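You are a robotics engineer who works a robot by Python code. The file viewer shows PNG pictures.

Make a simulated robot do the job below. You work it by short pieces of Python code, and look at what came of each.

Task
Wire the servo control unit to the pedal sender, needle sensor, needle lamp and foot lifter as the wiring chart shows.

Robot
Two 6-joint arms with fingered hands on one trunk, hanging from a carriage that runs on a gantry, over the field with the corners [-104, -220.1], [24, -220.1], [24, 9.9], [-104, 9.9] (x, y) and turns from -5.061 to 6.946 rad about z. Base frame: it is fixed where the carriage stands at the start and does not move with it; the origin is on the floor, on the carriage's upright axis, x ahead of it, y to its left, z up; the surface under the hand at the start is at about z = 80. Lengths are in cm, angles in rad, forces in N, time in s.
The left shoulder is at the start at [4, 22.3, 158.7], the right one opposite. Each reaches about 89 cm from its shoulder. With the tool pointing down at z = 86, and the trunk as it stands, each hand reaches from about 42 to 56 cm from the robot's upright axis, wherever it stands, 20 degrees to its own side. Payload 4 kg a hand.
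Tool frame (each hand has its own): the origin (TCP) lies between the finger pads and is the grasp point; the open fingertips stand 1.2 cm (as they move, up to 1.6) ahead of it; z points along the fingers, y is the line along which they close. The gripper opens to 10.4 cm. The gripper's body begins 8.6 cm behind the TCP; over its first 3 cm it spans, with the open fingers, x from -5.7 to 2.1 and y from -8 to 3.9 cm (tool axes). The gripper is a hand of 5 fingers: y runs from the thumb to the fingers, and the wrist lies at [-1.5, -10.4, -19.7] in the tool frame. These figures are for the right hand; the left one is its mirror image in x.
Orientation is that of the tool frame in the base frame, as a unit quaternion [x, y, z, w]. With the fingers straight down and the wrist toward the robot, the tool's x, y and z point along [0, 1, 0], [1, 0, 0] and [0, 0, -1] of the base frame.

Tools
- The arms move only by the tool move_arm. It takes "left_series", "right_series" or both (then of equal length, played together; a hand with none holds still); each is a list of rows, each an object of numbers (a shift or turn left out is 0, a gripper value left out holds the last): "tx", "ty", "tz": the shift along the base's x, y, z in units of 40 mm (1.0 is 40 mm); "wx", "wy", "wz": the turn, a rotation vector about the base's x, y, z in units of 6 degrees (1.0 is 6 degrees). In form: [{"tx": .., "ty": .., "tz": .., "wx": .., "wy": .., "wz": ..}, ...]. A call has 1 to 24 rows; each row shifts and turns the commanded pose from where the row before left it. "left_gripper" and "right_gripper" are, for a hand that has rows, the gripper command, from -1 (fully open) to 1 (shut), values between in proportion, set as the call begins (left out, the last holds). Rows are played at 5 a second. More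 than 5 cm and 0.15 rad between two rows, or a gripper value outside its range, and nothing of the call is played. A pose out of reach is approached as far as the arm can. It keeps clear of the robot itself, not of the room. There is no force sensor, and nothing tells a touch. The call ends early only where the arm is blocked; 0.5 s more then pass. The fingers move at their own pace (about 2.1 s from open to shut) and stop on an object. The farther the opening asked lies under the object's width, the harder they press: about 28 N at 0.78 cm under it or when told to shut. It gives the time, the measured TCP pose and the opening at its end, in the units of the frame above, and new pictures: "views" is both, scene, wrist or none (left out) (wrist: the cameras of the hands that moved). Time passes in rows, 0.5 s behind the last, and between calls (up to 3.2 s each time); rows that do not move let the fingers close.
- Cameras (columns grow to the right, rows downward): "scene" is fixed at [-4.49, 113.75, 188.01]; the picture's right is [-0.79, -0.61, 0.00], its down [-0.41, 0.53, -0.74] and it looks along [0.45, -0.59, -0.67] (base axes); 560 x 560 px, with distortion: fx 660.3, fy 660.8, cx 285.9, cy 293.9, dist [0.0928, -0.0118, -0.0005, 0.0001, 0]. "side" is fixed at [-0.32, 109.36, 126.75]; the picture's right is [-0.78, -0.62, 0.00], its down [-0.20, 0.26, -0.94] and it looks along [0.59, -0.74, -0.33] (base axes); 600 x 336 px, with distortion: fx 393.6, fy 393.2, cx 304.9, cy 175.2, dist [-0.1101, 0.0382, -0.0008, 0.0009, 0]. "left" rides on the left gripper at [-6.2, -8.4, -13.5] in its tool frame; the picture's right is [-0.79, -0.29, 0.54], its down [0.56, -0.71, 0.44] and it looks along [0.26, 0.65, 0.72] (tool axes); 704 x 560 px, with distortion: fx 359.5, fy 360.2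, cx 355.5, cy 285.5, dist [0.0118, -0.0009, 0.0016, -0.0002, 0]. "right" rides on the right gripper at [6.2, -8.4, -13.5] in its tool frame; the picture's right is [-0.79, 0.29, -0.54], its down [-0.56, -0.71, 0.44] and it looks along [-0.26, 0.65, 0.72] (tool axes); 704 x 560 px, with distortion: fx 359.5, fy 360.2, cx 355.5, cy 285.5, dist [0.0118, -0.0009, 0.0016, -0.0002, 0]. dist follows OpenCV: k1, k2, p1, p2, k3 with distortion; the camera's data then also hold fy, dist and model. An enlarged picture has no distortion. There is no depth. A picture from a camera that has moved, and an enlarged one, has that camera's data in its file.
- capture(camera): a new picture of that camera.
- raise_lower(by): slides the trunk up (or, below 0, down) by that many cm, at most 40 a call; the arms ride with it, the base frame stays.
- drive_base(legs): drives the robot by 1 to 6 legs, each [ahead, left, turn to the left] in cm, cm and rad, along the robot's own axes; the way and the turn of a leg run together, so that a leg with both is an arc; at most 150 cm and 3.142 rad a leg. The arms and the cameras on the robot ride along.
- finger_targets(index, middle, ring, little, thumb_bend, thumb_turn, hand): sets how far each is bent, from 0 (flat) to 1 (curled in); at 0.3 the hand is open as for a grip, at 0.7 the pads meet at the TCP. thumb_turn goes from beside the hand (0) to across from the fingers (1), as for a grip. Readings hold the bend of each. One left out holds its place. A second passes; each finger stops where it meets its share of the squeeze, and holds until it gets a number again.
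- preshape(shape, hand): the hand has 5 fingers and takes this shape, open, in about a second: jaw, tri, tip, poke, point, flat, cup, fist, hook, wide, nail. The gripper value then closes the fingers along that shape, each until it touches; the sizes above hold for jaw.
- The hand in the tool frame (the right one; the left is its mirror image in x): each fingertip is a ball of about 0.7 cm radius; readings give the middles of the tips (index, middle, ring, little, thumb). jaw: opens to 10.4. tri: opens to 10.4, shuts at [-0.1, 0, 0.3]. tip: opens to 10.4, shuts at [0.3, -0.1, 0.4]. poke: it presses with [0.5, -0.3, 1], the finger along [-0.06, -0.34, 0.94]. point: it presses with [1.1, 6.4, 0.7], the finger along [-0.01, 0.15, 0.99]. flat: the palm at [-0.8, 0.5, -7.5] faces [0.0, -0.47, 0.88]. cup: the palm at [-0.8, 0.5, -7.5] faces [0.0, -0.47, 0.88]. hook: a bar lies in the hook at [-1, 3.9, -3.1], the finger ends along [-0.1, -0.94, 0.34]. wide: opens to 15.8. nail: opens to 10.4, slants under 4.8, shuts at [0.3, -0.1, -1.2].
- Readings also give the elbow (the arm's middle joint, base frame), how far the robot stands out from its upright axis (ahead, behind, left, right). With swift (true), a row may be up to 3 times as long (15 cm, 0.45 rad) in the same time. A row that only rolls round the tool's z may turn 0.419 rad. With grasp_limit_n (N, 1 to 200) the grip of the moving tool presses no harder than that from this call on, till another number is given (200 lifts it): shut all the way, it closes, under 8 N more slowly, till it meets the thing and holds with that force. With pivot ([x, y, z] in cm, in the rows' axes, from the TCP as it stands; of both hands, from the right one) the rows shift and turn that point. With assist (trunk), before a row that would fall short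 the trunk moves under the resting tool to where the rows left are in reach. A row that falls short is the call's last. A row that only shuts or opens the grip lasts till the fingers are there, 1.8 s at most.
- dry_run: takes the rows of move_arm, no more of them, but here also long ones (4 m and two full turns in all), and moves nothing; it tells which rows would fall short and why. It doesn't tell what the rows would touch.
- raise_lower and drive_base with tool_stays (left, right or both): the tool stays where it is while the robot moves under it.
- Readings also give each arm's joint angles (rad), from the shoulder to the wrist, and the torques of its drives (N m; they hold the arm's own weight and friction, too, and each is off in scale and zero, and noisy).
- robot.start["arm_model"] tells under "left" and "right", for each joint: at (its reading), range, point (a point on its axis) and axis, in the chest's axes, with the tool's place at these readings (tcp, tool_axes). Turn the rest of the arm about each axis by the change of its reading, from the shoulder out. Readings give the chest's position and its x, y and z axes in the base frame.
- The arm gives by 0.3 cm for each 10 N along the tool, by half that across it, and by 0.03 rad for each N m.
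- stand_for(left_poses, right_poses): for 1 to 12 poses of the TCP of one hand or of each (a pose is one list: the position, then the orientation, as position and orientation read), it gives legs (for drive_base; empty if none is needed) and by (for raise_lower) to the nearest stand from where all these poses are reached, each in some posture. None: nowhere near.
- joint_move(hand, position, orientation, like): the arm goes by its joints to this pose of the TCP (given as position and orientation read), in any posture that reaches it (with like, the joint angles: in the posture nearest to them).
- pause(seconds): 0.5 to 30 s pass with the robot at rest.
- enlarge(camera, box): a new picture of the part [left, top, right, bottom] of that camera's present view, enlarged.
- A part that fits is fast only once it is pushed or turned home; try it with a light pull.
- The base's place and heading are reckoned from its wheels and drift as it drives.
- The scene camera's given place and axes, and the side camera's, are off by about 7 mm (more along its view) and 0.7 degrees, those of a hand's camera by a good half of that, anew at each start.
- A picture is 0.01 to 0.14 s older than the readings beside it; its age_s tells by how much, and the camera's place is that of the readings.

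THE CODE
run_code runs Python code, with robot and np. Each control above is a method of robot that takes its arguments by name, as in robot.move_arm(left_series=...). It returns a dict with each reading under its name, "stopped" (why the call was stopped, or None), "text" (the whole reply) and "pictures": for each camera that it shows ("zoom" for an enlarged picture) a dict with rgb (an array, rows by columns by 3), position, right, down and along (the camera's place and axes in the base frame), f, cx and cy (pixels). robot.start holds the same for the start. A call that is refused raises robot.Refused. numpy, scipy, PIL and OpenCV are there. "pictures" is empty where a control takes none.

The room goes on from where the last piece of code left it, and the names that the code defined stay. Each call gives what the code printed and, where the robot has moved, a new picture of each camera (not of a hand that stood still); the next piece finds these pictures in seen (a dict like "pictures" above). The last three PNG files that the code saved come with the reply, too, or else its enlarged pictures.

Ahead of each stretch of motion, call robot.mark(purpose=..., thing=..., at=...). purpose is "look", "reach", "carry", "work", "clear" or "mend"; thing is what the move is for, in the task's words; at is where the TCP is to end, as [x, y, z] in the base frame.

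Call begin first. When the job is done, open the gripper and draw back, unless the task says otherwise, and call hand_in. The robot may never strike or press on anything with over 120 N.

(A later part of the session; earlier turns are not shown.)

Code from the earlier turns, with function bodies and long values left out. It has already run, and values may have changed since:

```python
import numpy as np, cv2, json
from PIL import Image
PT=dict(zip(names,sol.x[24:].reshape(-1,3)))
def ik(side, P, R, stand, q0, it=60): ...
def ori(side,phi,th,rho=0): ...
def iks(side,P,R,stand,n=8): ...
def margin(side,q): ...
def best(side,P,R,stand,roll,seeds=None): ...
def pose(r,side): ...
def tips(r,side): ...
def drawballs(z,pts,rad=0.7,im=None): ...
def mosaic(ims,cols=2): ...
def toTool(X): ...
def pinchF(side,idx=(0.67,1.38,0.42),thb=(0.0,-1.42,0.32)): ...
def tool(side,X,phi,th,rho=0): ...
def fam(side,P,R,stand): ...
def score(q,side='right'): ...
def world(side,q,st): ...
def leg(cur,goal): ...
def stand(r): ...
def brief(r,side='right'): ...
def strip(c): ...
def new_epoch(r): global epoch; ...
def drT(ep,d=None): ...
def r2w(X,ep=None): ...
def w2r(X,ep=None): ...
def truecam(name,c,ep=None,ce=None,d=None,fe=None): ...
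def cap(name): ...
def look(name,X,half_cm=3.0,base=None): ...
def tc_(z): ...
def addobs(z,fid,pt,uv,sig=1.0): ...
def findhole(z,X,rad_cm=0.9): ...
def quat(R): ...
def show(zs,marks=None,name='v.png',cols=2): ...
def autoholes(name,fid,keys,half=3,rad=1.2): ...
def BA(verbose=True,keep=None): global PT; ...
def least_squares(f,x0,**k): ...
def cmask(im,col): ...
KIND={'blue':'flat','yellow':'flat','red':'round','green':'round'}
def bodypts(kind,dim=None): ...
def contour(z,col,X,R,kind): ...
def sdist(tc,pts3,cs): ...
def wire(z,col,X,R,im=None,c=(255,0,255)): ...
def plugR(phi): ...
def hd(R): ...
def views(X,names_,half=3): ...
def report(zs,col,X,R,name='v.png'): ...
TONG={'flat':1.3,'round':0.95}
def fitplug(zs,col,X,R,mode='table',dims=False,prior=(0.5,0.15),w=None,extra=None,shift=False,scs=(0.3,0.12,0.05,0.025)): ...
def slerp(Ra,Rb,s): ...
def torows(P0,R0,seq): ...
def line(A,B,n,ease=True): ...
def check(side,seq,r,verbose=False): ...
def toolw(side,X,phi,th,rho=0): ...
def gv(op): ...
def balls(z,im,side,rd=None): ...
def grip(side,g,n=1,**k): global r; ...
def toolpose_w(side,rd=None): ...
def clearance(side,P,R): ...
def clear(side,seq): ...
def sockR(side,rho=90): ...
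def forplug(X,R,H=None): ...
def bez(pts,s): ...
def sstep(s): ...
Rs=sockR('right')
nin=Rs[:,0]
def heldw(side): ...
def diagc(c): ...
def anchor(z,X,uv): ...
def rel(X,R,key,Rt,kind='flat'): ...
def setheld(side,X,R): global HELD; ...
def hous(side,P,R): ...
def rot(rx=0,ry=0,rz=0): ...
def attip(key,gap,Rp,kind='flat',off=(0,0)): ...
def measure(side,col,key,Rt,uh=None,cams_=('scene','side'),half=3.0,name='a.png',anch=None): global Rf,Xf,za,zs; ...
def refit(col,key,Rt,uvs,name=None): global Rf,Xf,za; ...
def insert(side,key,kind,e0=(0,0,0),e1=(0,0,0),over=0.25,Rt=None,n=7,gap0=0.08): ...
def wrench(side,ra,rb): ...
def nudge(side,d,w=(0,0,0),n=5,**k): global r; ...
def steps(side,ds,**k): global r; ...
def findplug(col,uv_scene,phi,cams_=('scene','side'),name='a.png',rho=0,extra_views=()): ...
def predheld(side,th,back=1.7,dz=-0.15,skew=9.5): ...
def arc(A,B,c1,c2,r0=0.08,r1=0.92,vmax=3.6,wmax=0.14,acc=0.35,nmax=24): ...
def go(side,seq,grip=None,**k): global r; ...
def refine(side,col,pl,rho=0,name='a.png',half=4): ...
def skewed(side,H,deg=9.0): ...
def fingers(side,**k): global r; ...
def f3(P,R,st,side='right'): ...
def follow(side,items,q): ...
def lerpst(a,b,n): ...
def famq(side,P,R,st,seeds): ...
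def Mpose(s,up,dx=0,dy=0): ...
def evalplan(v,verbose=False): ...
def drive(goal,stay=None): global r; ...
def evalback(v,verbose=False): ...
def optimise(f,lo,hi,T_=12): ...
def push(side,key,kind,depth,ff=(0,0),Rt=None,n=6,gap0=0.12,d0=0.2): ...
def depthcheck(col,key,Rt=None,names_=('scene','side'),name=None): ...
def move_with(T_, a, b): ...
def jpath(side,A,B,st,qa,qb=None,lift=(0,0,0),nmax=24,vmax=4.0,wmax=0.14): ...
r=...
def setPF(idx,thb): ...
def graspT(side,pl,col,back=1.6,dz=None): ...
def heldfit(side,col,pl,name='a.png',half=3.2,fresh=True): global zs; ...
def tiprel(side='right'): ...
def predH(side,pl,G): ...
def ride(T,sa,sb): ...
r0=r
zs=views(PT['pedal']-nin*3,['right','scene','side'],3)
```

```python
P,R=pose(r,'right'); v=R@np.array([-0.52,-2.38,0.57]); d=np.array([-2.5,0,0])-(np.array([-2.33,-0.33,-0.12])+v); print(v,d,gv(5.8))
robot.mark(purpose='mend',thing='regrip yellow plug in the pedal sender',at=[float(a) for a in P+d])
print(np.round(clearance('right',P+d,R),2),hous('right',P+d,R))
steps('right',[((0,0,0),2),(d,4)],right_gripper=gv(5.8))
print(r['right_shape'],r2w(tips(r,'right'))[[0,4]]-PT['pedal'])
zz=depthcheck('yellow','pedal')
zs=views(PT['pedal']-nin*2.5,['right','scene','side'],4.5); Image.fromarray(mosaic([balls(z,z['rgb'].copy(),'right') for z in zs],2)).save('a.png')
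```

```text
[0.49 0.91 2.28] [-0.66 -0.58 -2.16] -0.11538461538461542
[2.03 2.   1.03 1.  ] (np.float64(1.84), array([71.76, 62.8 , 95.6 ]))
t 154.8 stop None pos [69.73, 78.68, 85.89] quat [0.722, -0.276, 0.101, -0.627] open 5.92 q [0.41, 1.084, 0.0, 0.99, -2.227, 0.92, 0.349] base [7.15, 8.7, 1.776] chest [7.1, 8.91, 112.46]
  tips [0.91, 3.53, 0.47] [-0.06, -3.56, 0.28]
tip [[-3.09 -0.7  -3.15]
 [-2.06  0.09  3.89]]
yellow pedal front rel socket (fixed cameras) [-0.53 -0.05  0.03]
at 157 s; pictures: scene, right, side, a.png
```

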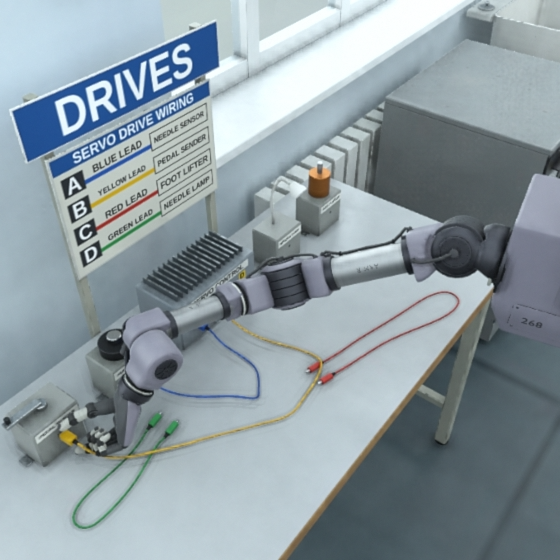

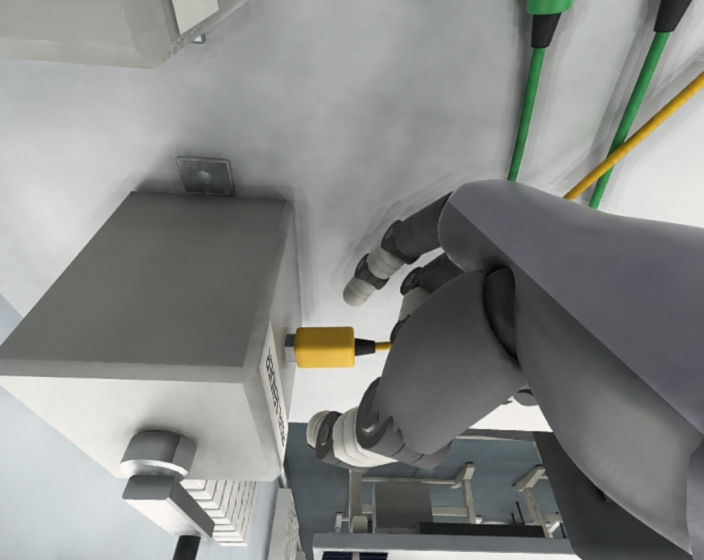

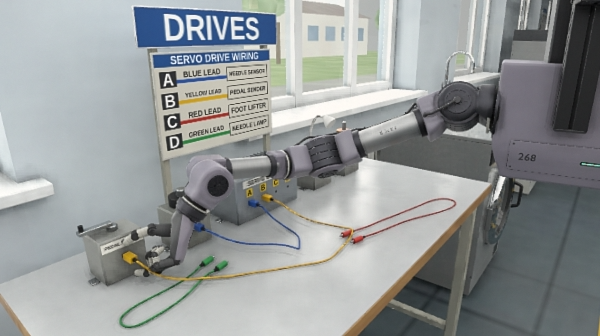

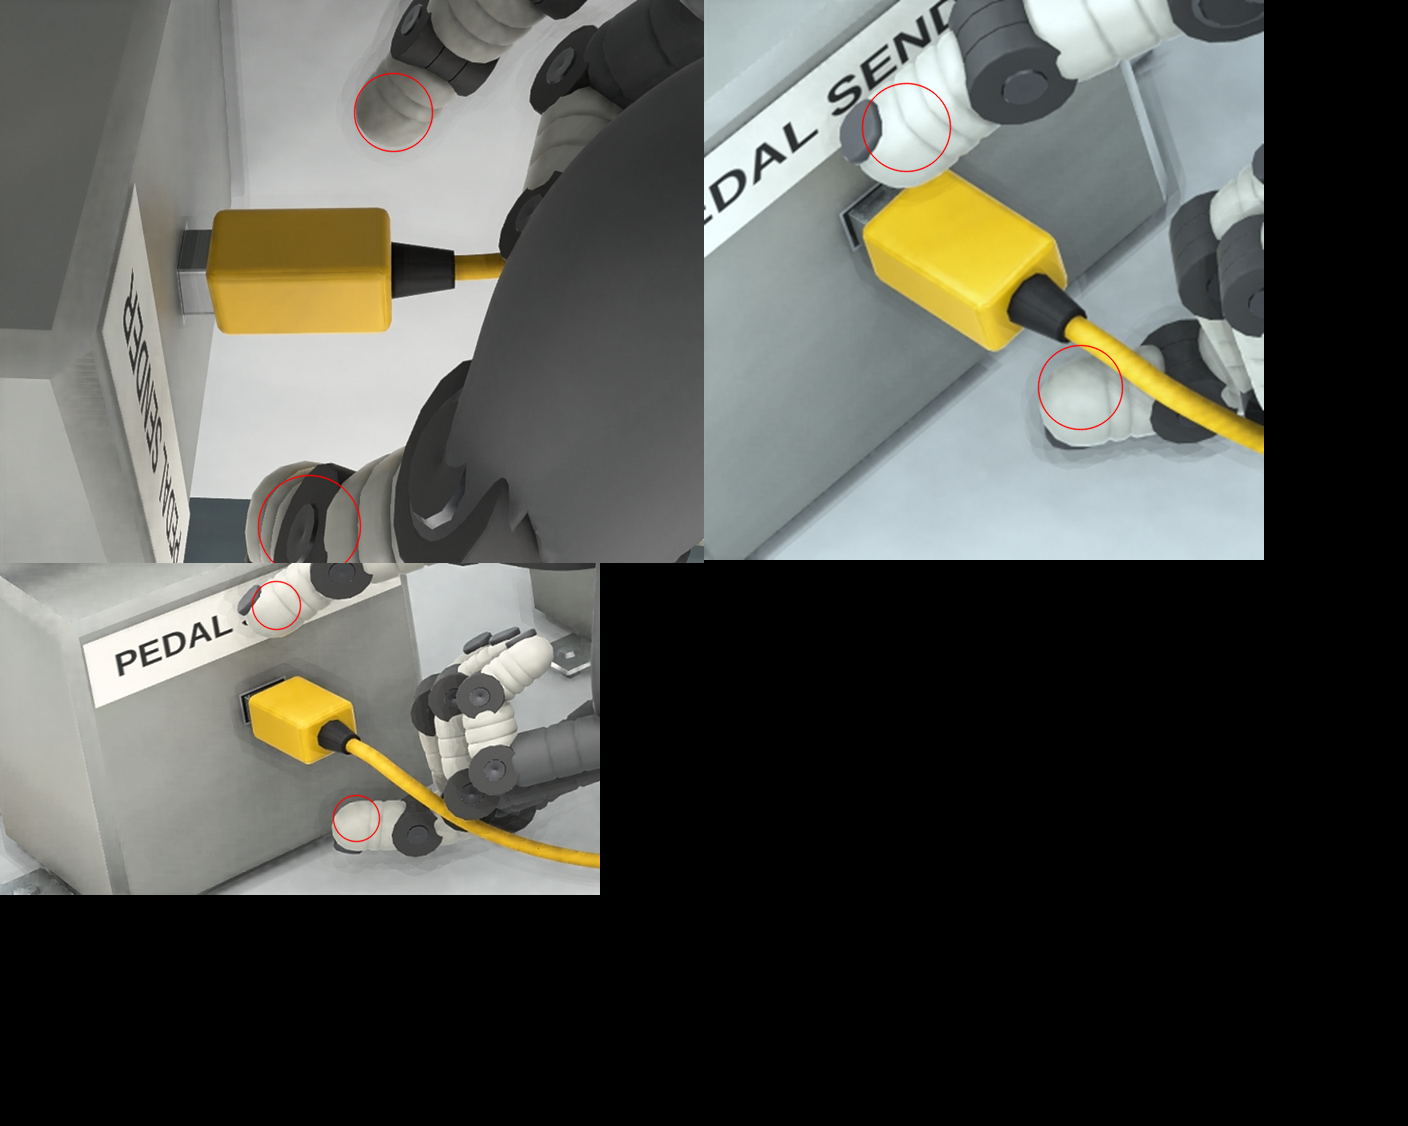

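```python
steps('right',[((0.03,0.15,0),1),((0,0,0),6)],right_gripper=1)
r0=r
print(r2w(tips(r,'right'))[[0,4]]-PT['pedal'],r['right_bend'])
zz=depthcheck('yellow','pedal')
zs=views(PT['pedal']-nin*2.0,['right','scene','side'],3); Image.fromarray(mosaic([balls(z,z['rgb'].copy(),'right') for z in zs],2)).save('a.png')
```

```text
t 162.7 stop None pos [69.62, 78.68, 85.77] quat [0.722, -0.275, 0.102, -0.627] open 2.15 q [0.414, 1.08, 0.0, 0.988, -2.231, 0.922, 0.347] base [7.15, 8.7, 1.776] chest [7.08, 8.9, 112.46]
  tips [0.77, 1.5, 0.37] [0.01, -2.01, 0.34]
[[-2.81 -0.59 -1.27]
 [-2.51  0.01  2.25]] [0.64, 0.93, 0.95, 0.96, 0.6, 1.0]
yellow pedal front rel socket (fixed cameras) [-0.51 -0.06  0.01]
at 163 s; pictures: scene, right, side, a.png
```

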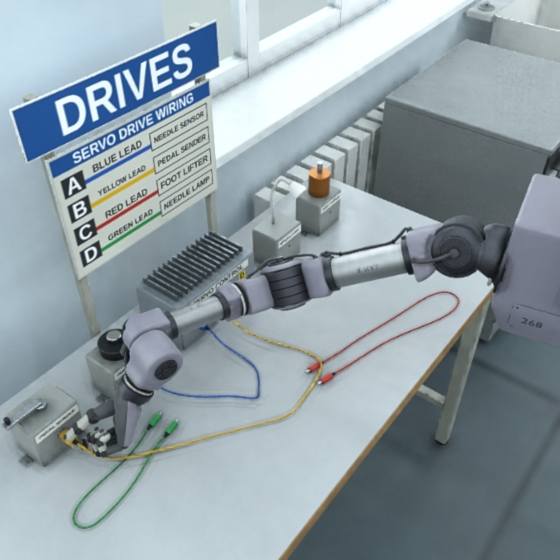

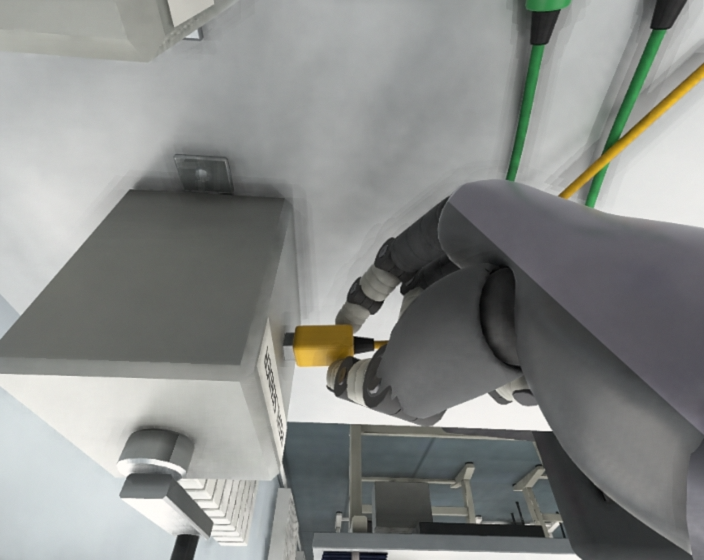

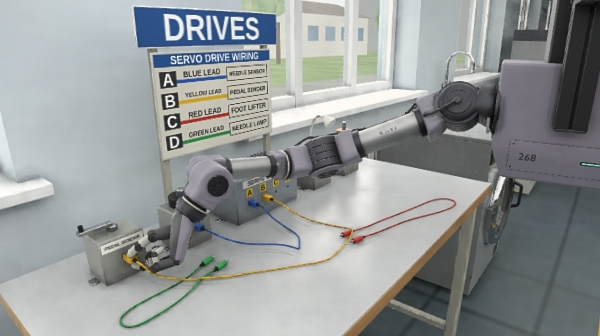

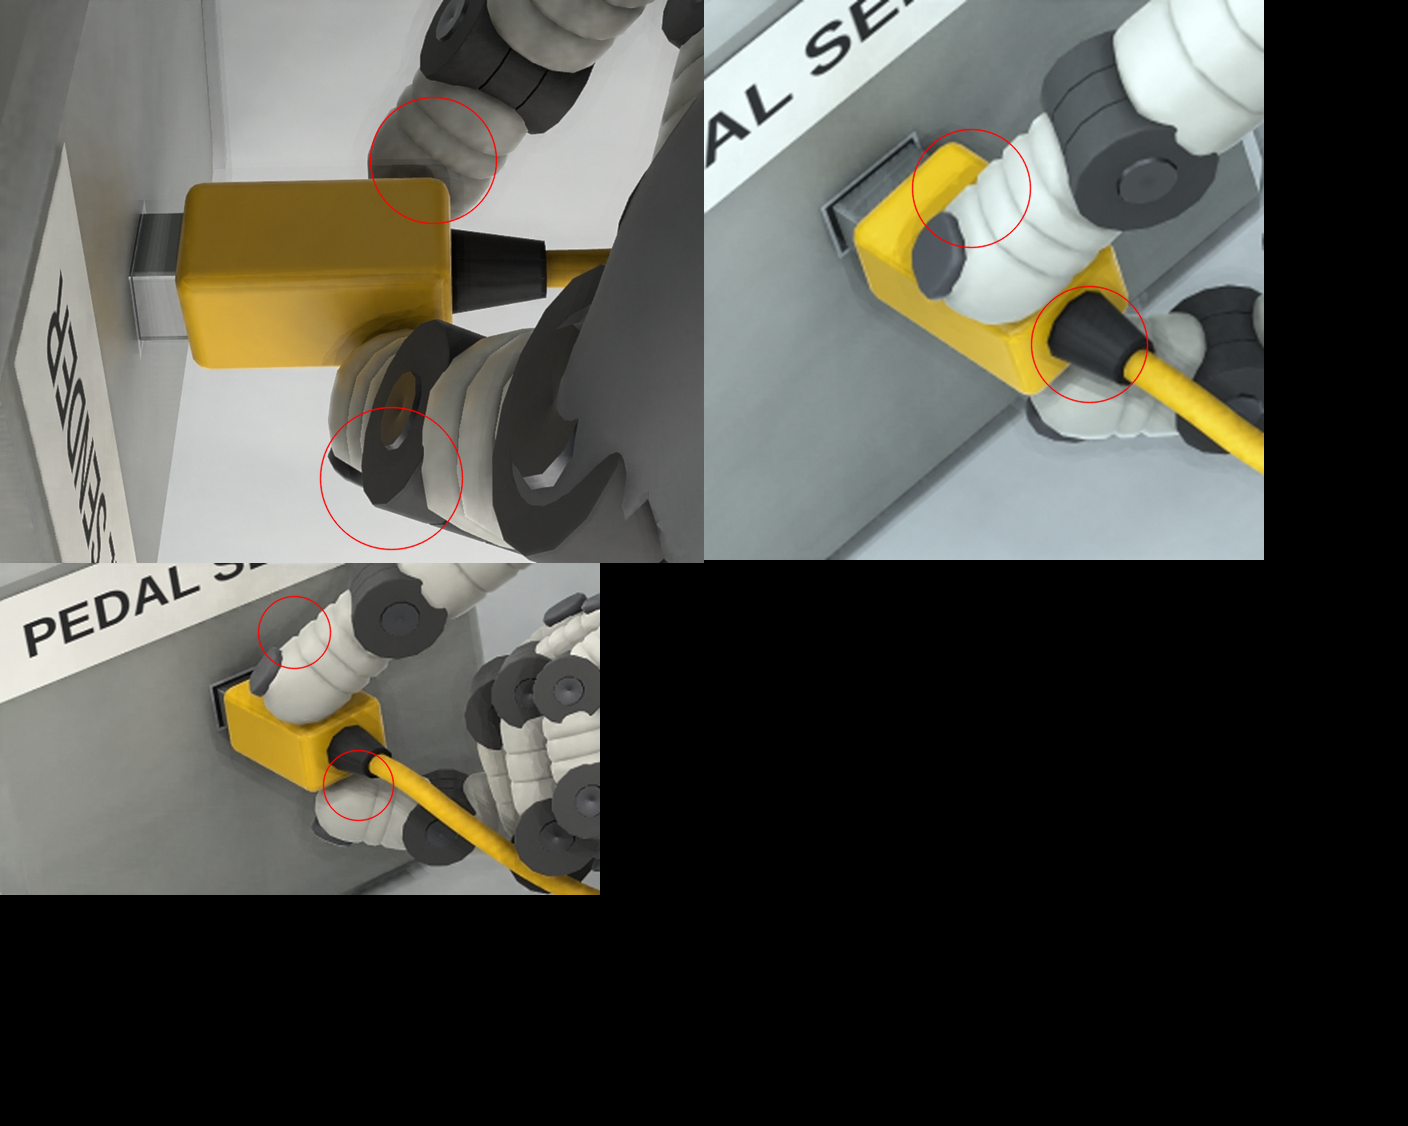

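```python
robot.mark(purpose='work',thing='press yellow plug home in the pedal sender',at=[70.3,78.7,85.8])
steps('right',[((0,0,0),2),((1.5,-0.1,0.15),5)])
wrench('right',r,r0)
print(r2w(tips(r,'right'))[[0,4]]-PT['pedal'],r['right_bend'])
zz=depthcheck('yellow','pedal',name='a.png')
```

```text
t 165.2 stop None pos [70.19, 78.7, 85.86] quat [0.722, -0.278, 0.094, -0.626] open 1.23 q [0.428, 1.086, 0.0, 0.944, -2.189, 0.909, 0.298] base [7.13, 8.7, 1.776] chest [7.01, 8.92, 112.56]
  tips [0.77, 1.5, 0.37] [-0.53, -0.47, 0.09]
dtau [-0.98 11.3  -4.83 -1.71 -0.85  0.05] force by hand [ 13.6  -11.3    6.16] resid [-0.47  0.15  0.1   0.6  -0.62 -0.44]
[[-2.26 -0.56 -1.19]
 [-2.92 -0.    1.02]] [0.64, 1.0, 1.0, 1.0, 0.69, 1.0]
yellow pedal front rel socket (fixed cameras) [-0.6  -0.05 -0.03]
at 165 s; pictures: scene, right, left, side, a.png
```

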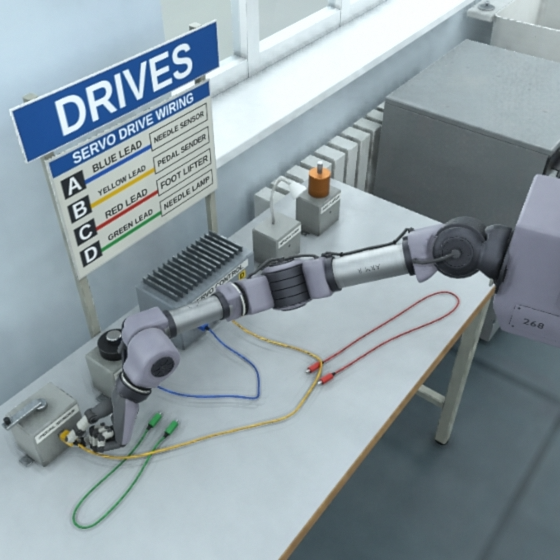

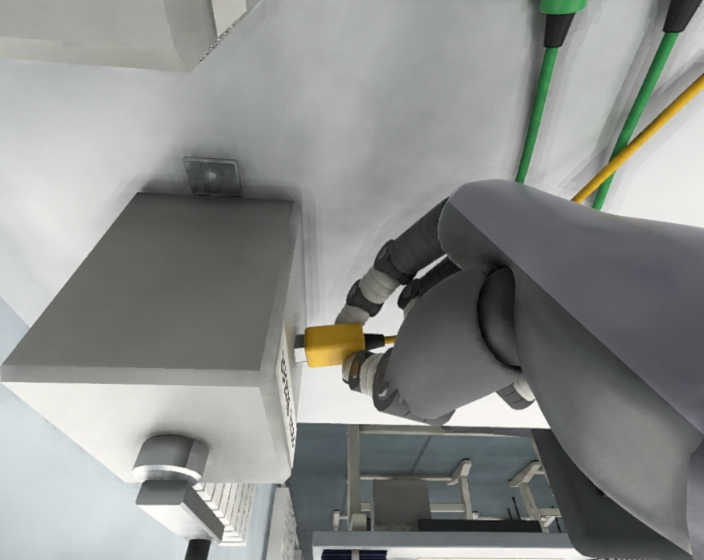

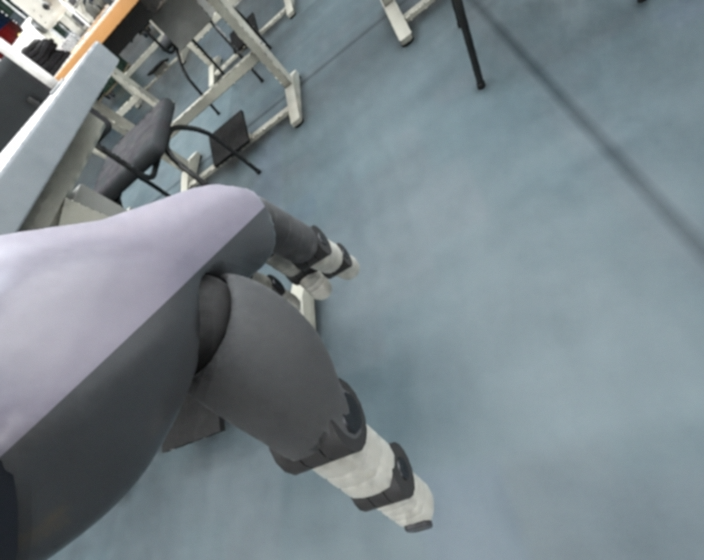

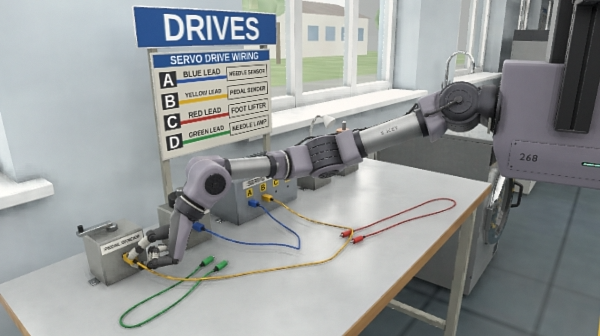

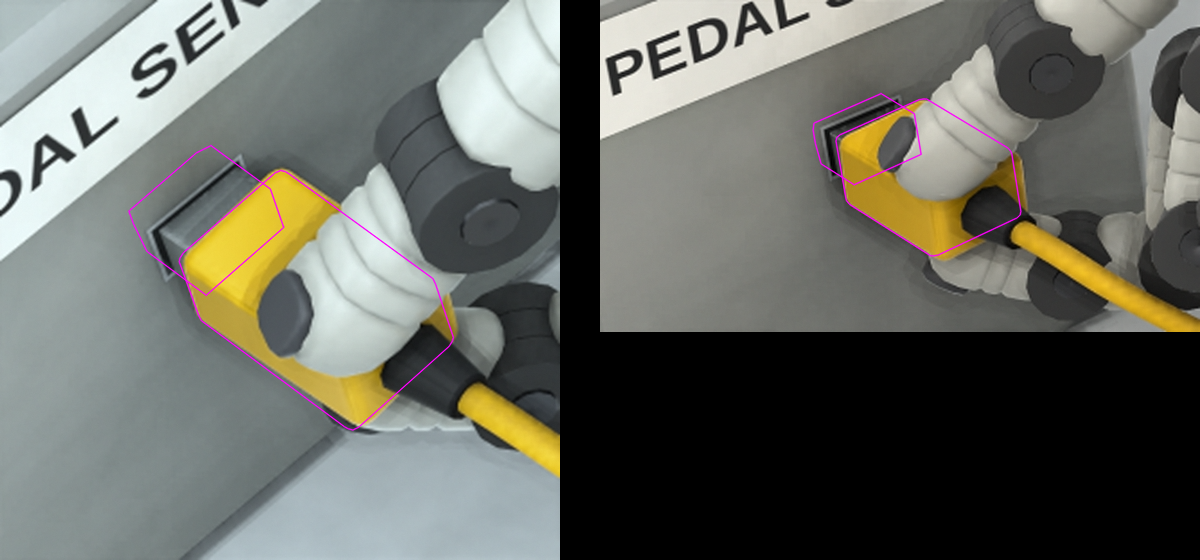

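```python
zs=views(PT['pedal']-nin*1.8,['right','scene','side'],2.8)
Xf,Rf=fitplug(zs,'yellow',PT['pedal']-nin*0.58,Rs,mode='free',w=[1,.8,.6],shift=True,scs=(0.3,0.15,0.07,0.03)); rel(Xf,Rf,'pedal',Rs,'flat')
Image.fromarray(mosaic([z['rgb'] for z in zs],2)).save('b.png')
Image.fromarray(mosaic([wire(z,'yellow',Xf,Rf) for z in zs],2)).save('a.png')
print(r['right_joint torques'],r0['right_joint torques'])
```

```text
tip rel socket [ 1.04 -0.06 -0.09] front [-0.24 -0.17 -0.23] rot err deg (roll,pitch,yaw) [ 0.33 -5.88  4.85]
[9.31, 37.19, -1.23, 0.24, -1.06, -1.52, -0.01] [10.29, 25.89, -1.19, 5.07, 0.65, -0.67, -0.06]
at 165 s; pictures: b.png, a.png
```

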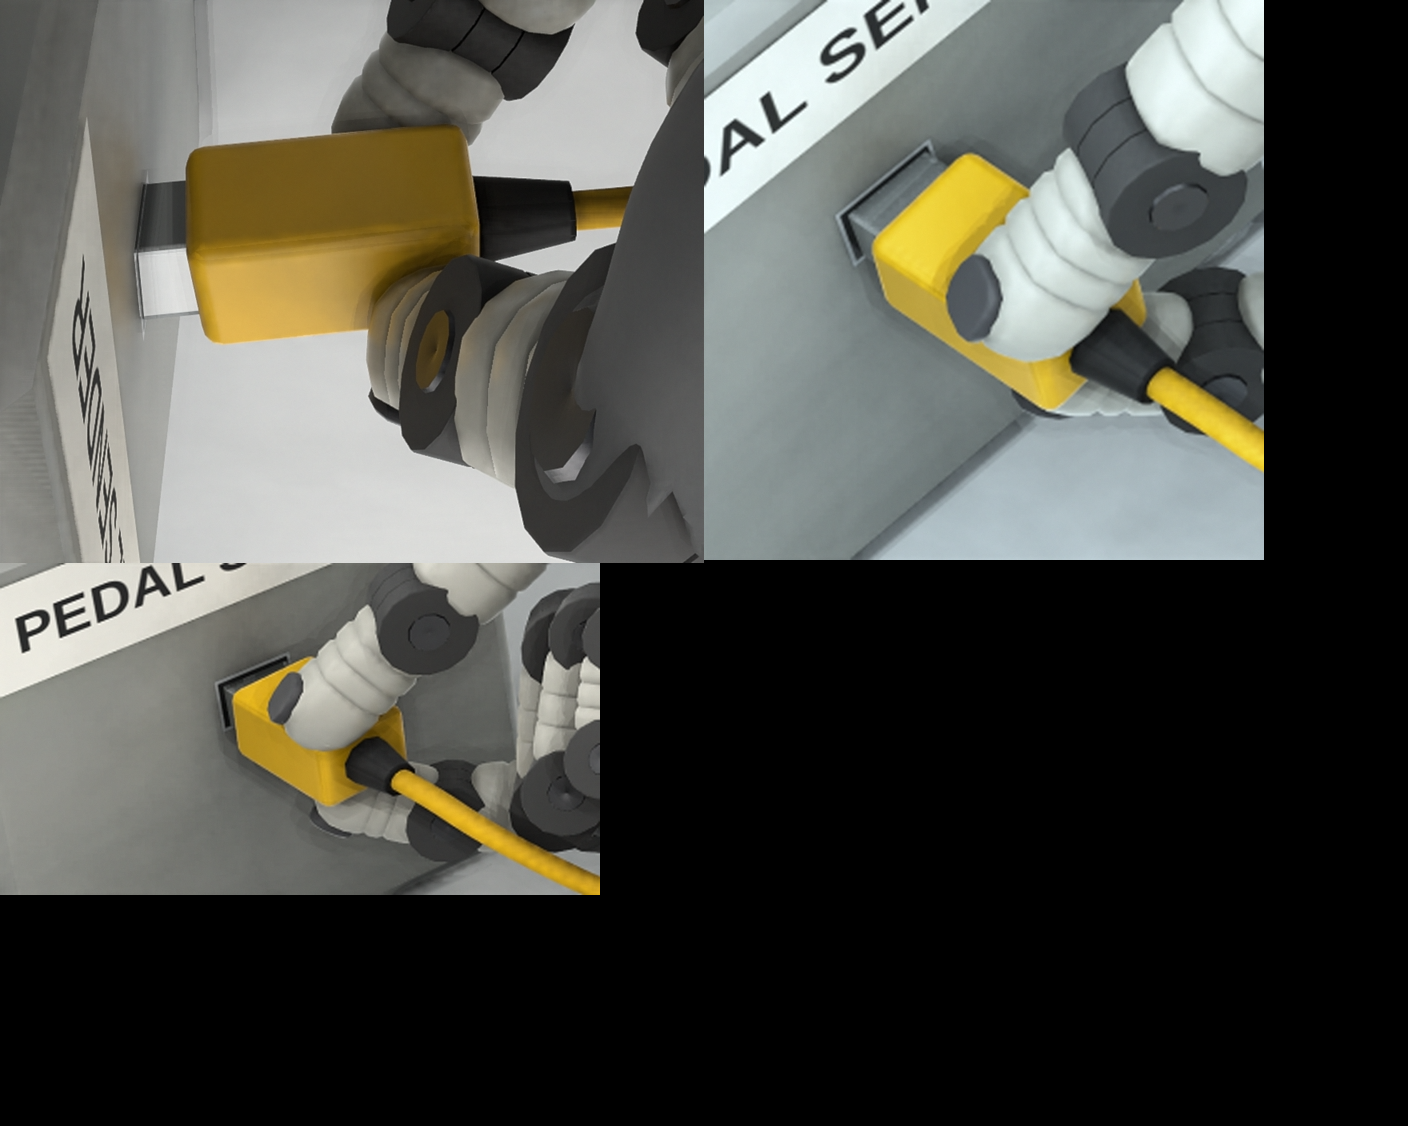

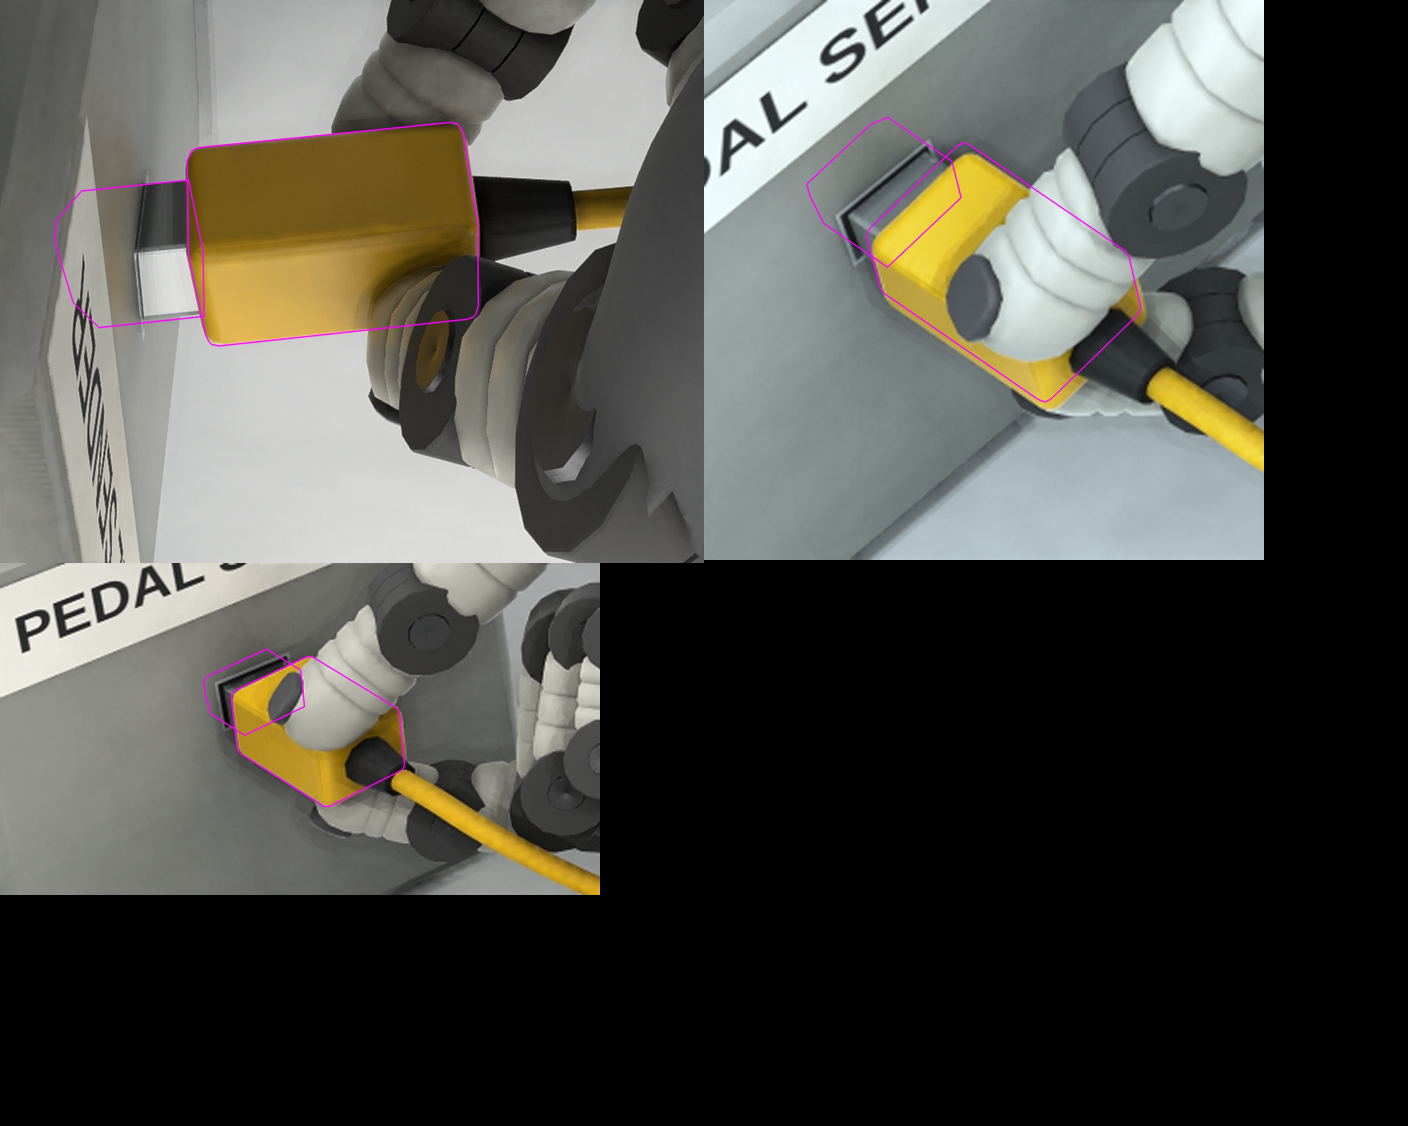

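```python
steps('right',[((0.1,0.35,0.45),3)])
wrench('right',r,r0)
print(r2w(tips(r,'right'))[[0,4]]-PT['pedal'],r['right_bend'])
zz=depthcheck('yellow','pedal')
zs=views(PT['pedal']-nin*1.8,['right','scene','side'],2.8)
Image.fromarray(mosaic([z['rgb'] for z in zs],2)).save('b.png')
```

```text
t 166.0 stop None pos [70.4, 78.77, 85.98] quat [0.723, -0.28, 0.094, -0.624] open 1.24 q [0.454, 1.077, 0.0, 0.929, -2.199, 0.923, 0.286] base [7.15, 8.69, 1.776] chest [6.84, 8.7, 112.62]
  tips [0.7, 1.67, 0.4] [-0.37, -0.26, -0.01]
dtau [ 1.85 12.73 -3.78 -1.88 -1.61 -0.19] force by hand [15.49 -5.91  8.38] resid [-0.12  0.06 -0.06  0.37 -0.14 -0.54]
[[-2.15 -0.45 -1.23]
 [-2.68 -0.11  0.93]] [0.63, 1.0, 1.0, 1.0, 0.69, 1.0]
yellow pedal front rel socket (fixed cameras) [-0.56 -0.03 -0.04]
at 166 s; pictures: scene, side, b.png
```

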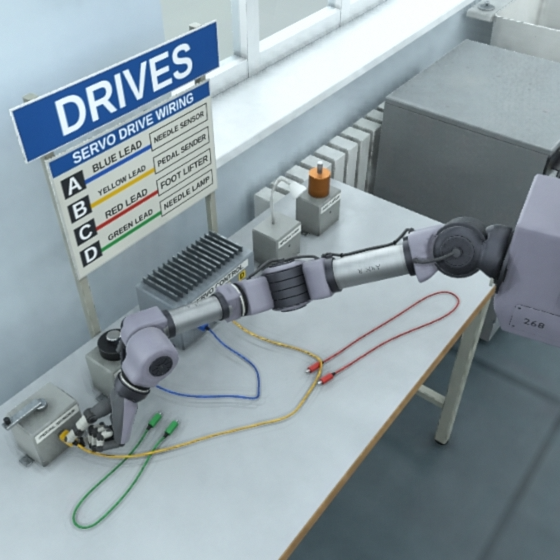

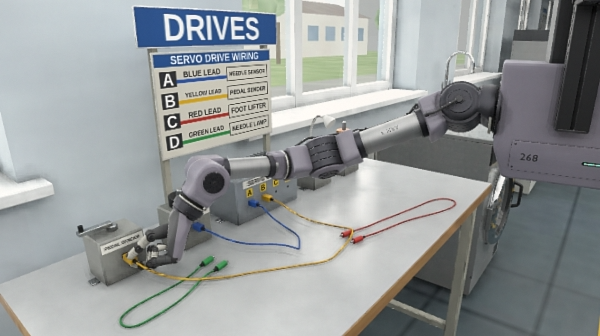

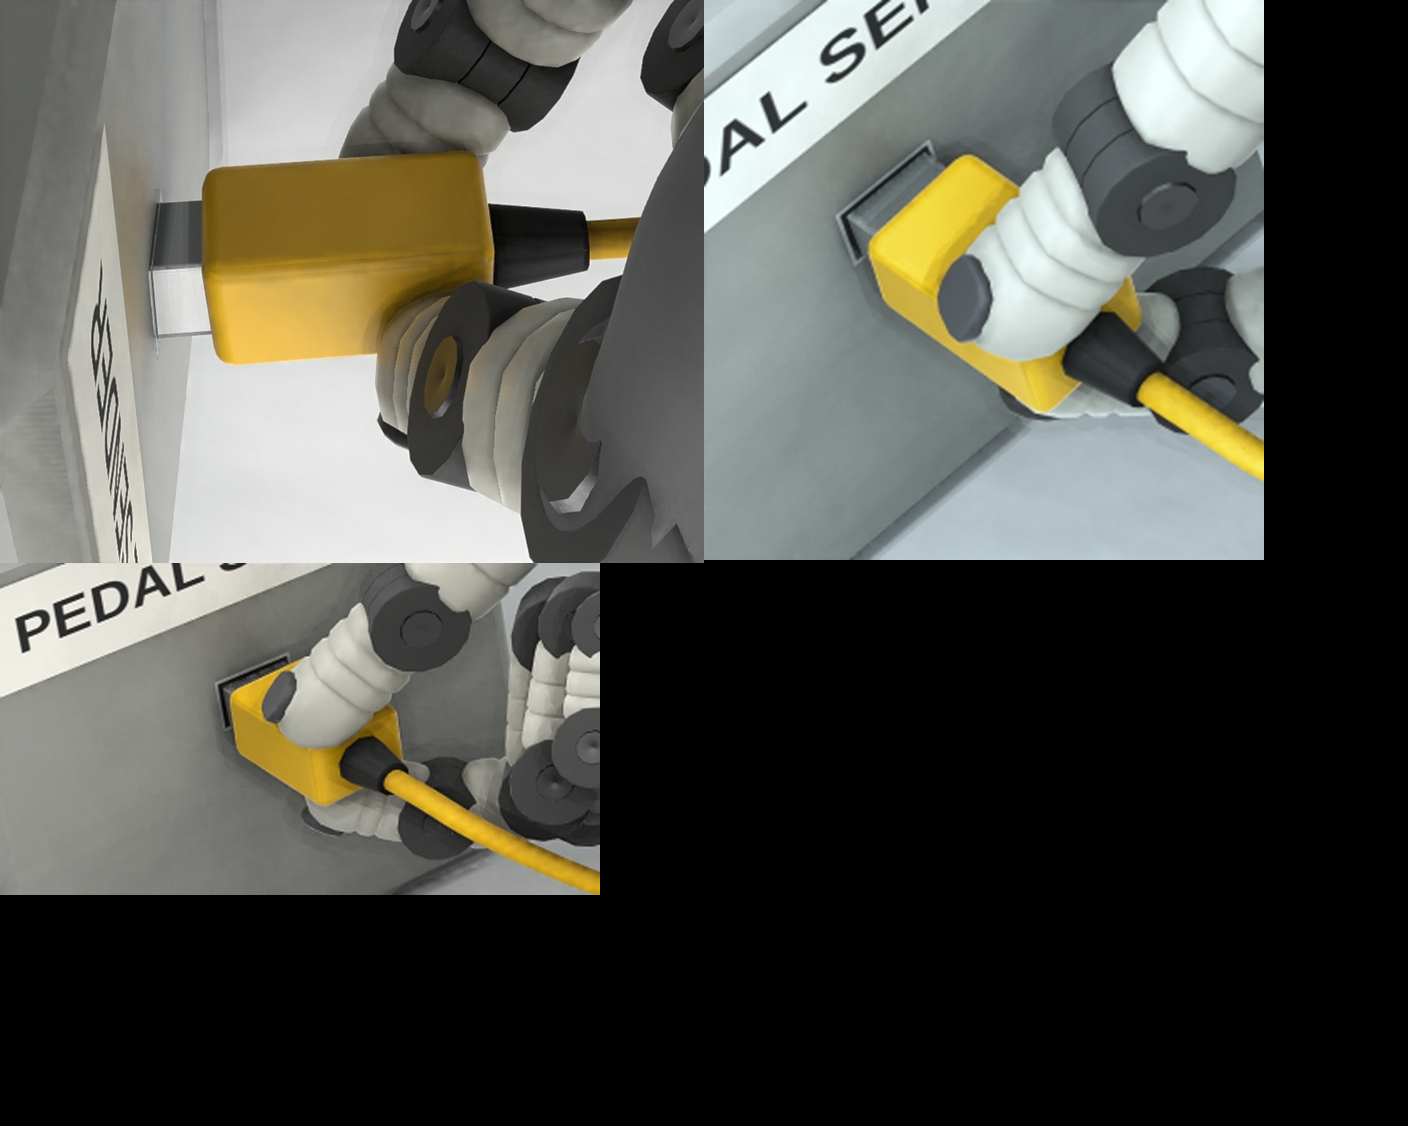

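```python
def tilt(col,key,Rt,depth=0.5,name='a.png',cams_=('scene','side')):
    global zs,Xf,Rf
    zs=views(PT[key]-nin*1.8,list(cams_),2.8); L=TONG[KIND[col]]
    def ex(X,R):
        m=X+R[:,0]*(L+max(0,(PT[key]-X)@nin))/2-PT[key]; return np.r_[(m[1]-0.02)/0.04,m[2]/0.04]
    Xf,Rf=fitplug(zs,col,PT[key]-nin*depth,Rt,mode='free',w=[1]*len(zs),prior=(0.5,0.15),extra=ex,scs=(0.2,0.1,0.05,0.025)); rel(Xf,Rf,key,Rt,KIND[col])
    if name: Image.fromarray(mosaic([wire(z,col,Xf,Rf) for z in zs],2)).save(name)
tilt('yellow','pedal',Rs,0.55)
```

```text
tip rel socket [0.8  0.06 0.06] front [-0.49 -0.03 -0.07] rot err deg (roll,pitch,yaw) [ 0.49 -5.69  4.25]
at 166 s; pictures: a.png
```

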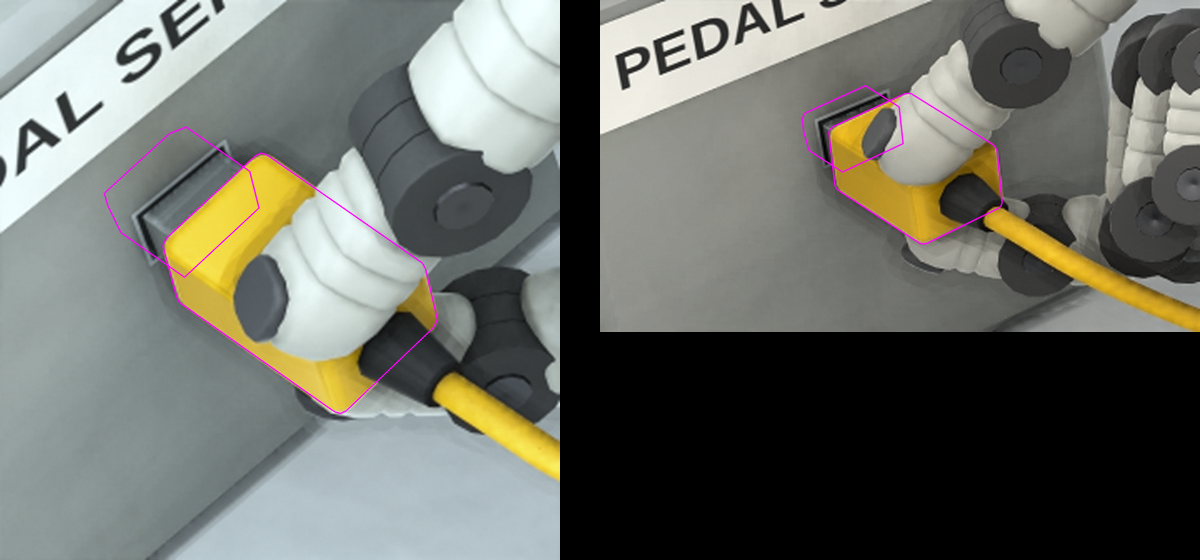

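```python
steps('right',[((0.0,0.3,0.55),3)])
wrench('right',r,r0)
print(r2w(tips(r,'right'))[[0,4]]-PT['pedal'],r['right_bend'])
tilt('yellow','pedal',Rs,0.35)
```

```text
t 166.9 stop None pos [70.55, 79.19, 86.47] quat [0.724, -0.28, 0.096, -0.622] open 1.28 q [0.49, 1.068, 0.0, 0.904, -2.218, 0.939, 0.267] base [7.16, 8.7, 1.776] chest [6.94, 8.75, 112.42]
  tips [0.73, 1.83, 0.41] [-0.15, -0.24, 0.08]
dtau [ 2.94 12.49 -0.48 -1.06 -1.78 -0.11] force by hand [  8.13 -11.62  13.22] resid [-0.53  0.14  0.31  0.19 -0.59 -0.37]
[[-2.02 -0.05 -0.9 ]
 [-2.31  0.27  1.33]] [0.62, 1.0, 1.0, 1.0, 0.7, 1.0]
tip rel socket [1.3  0.01 0.02] front [-0.    0.05  0.01] rot err deg (roll,pitch,yaw) [ 1.31 -0.36 -1.69]
at 167 s; pictures: scene, right, side, a.png
```

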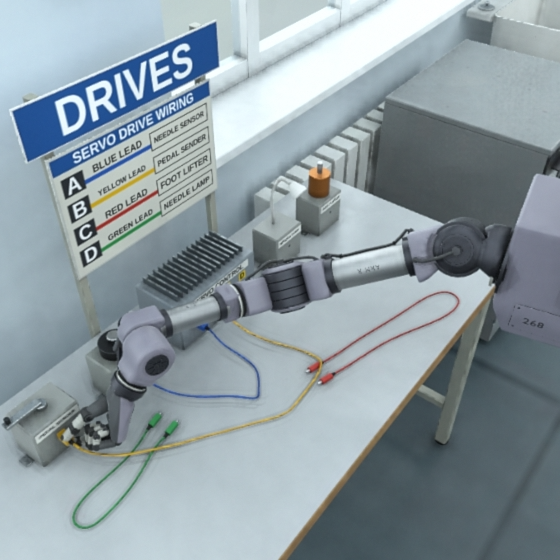

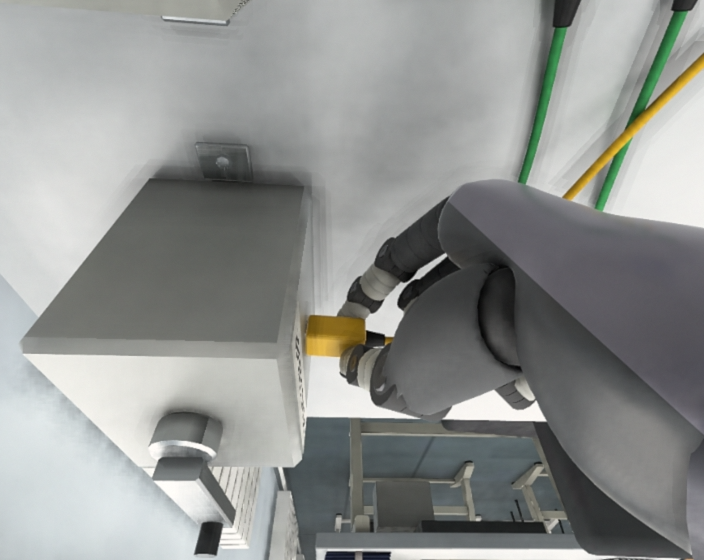

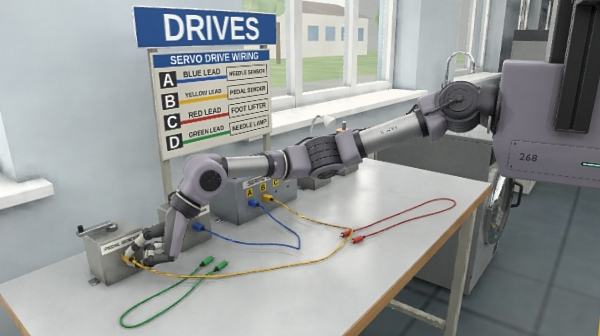

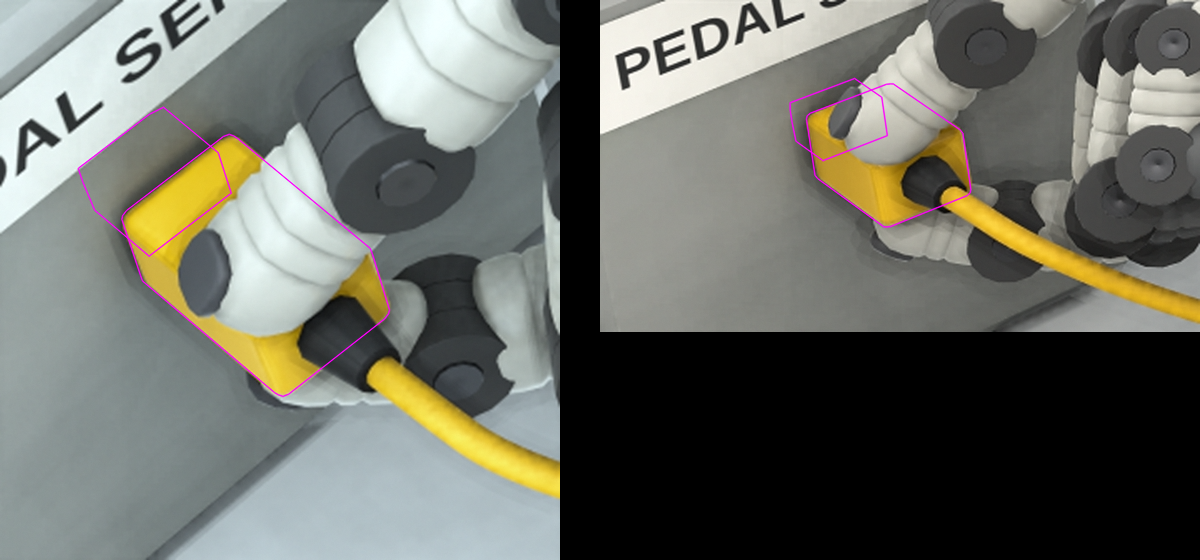

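```python
robot.mark(purpose='work',thing='yellow plug in the pedal sender (light pull)',at=[70.4,79.1,86.4])
steps('right',[((-1.05,-0.1,-0.35),4)])
wrench('right',r,r0)
print(r2w(tips(r,'right'))[[0,4]]-PT['pedal'],r['right_bend'])
tilt('yellow','pedal',Rs,0.05)
```

```text
t 168.0 stop None pos [70.45, 78.97, 86.42] quat [0.723, -0.277, 0.101, -0.625] open 1.26 q [0.463, 1.072, 0.0, 0.942, -2.236, 0.934, 0.307] base [7.16, 8.7, 1.776] chest [7.18, 8.76, 112.63]
  tips [0.69, 1.69, 0.37] [-0.09, -0.41, 0.14]
dtau [ 1.52  2.85  3.32  0.62 -0.76 -0.28] force by hand [ -6.24 -10.35   8.97] resid [-0.81  0.19  0.61 -0.14 -0.9  -0.28]
[[-2.11 -0.27 -0.79]
 [-2.29  0.08  1.42]] [0.62, 1.0, 1.0, 1.0, 0.7, 1.0]
tip rel socket [1.3  0.03 0.02] front [-0.    0.02  0.02] rot err deg (roll,pitch,yaw) [1.24 0.21 0.24]
at 168 s; pictures: scene, left, side, a.png
```

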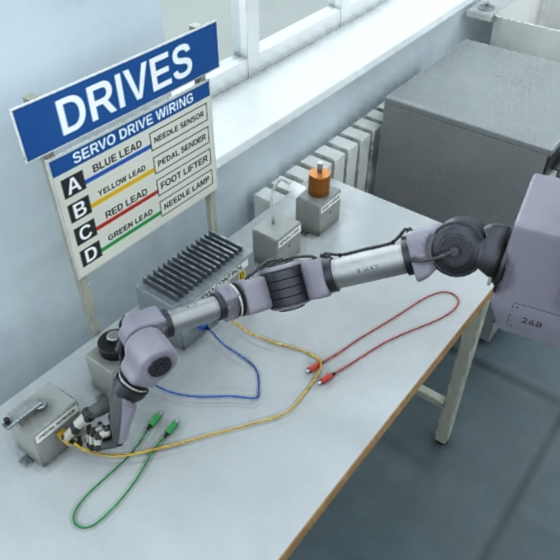

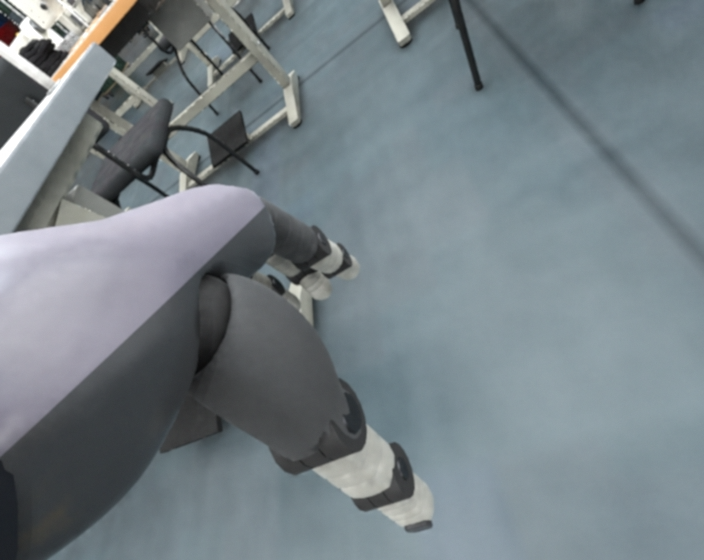

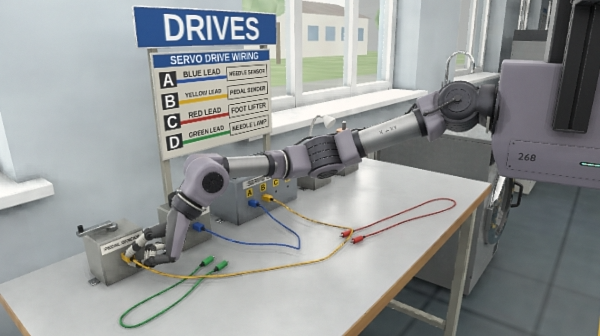

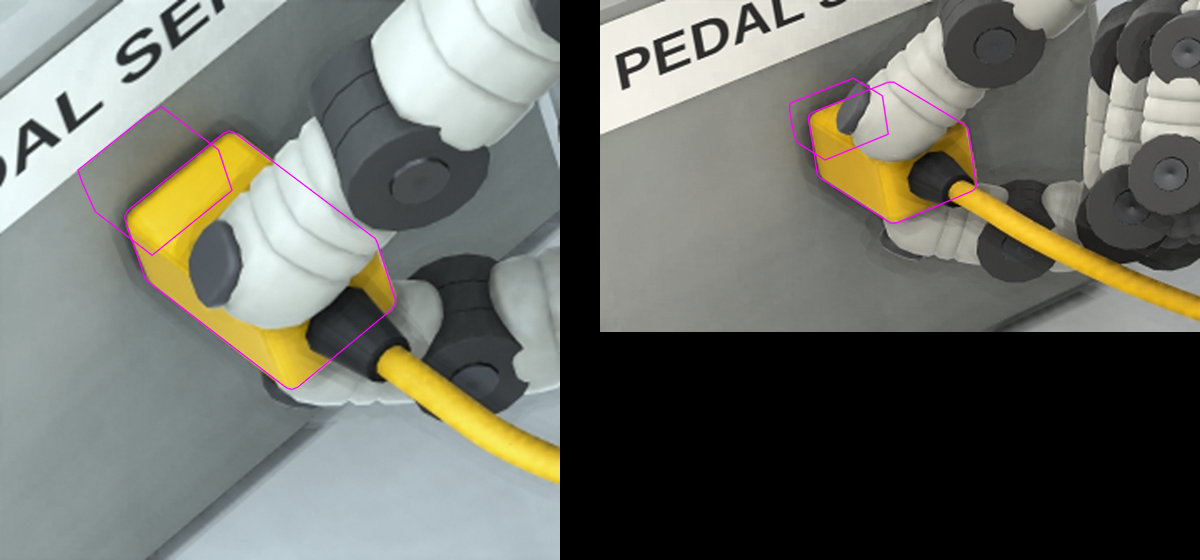

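```python
zs=views([46,34,80.5],['scene','side'],7)+views([61,68,80.5],['scene','side'],10)
show(zs,name='a.png')
r1=findplug('red',(313,367),76,name='b.png'); r2=findplug('red',(326,379),76,name='c.png')
```

```text
red [47.71 35.56 80.53] 74.6
red [43.87 36.58 80.54] 75.5
at 168 s; pictures: a.png, b.png, c.png
```

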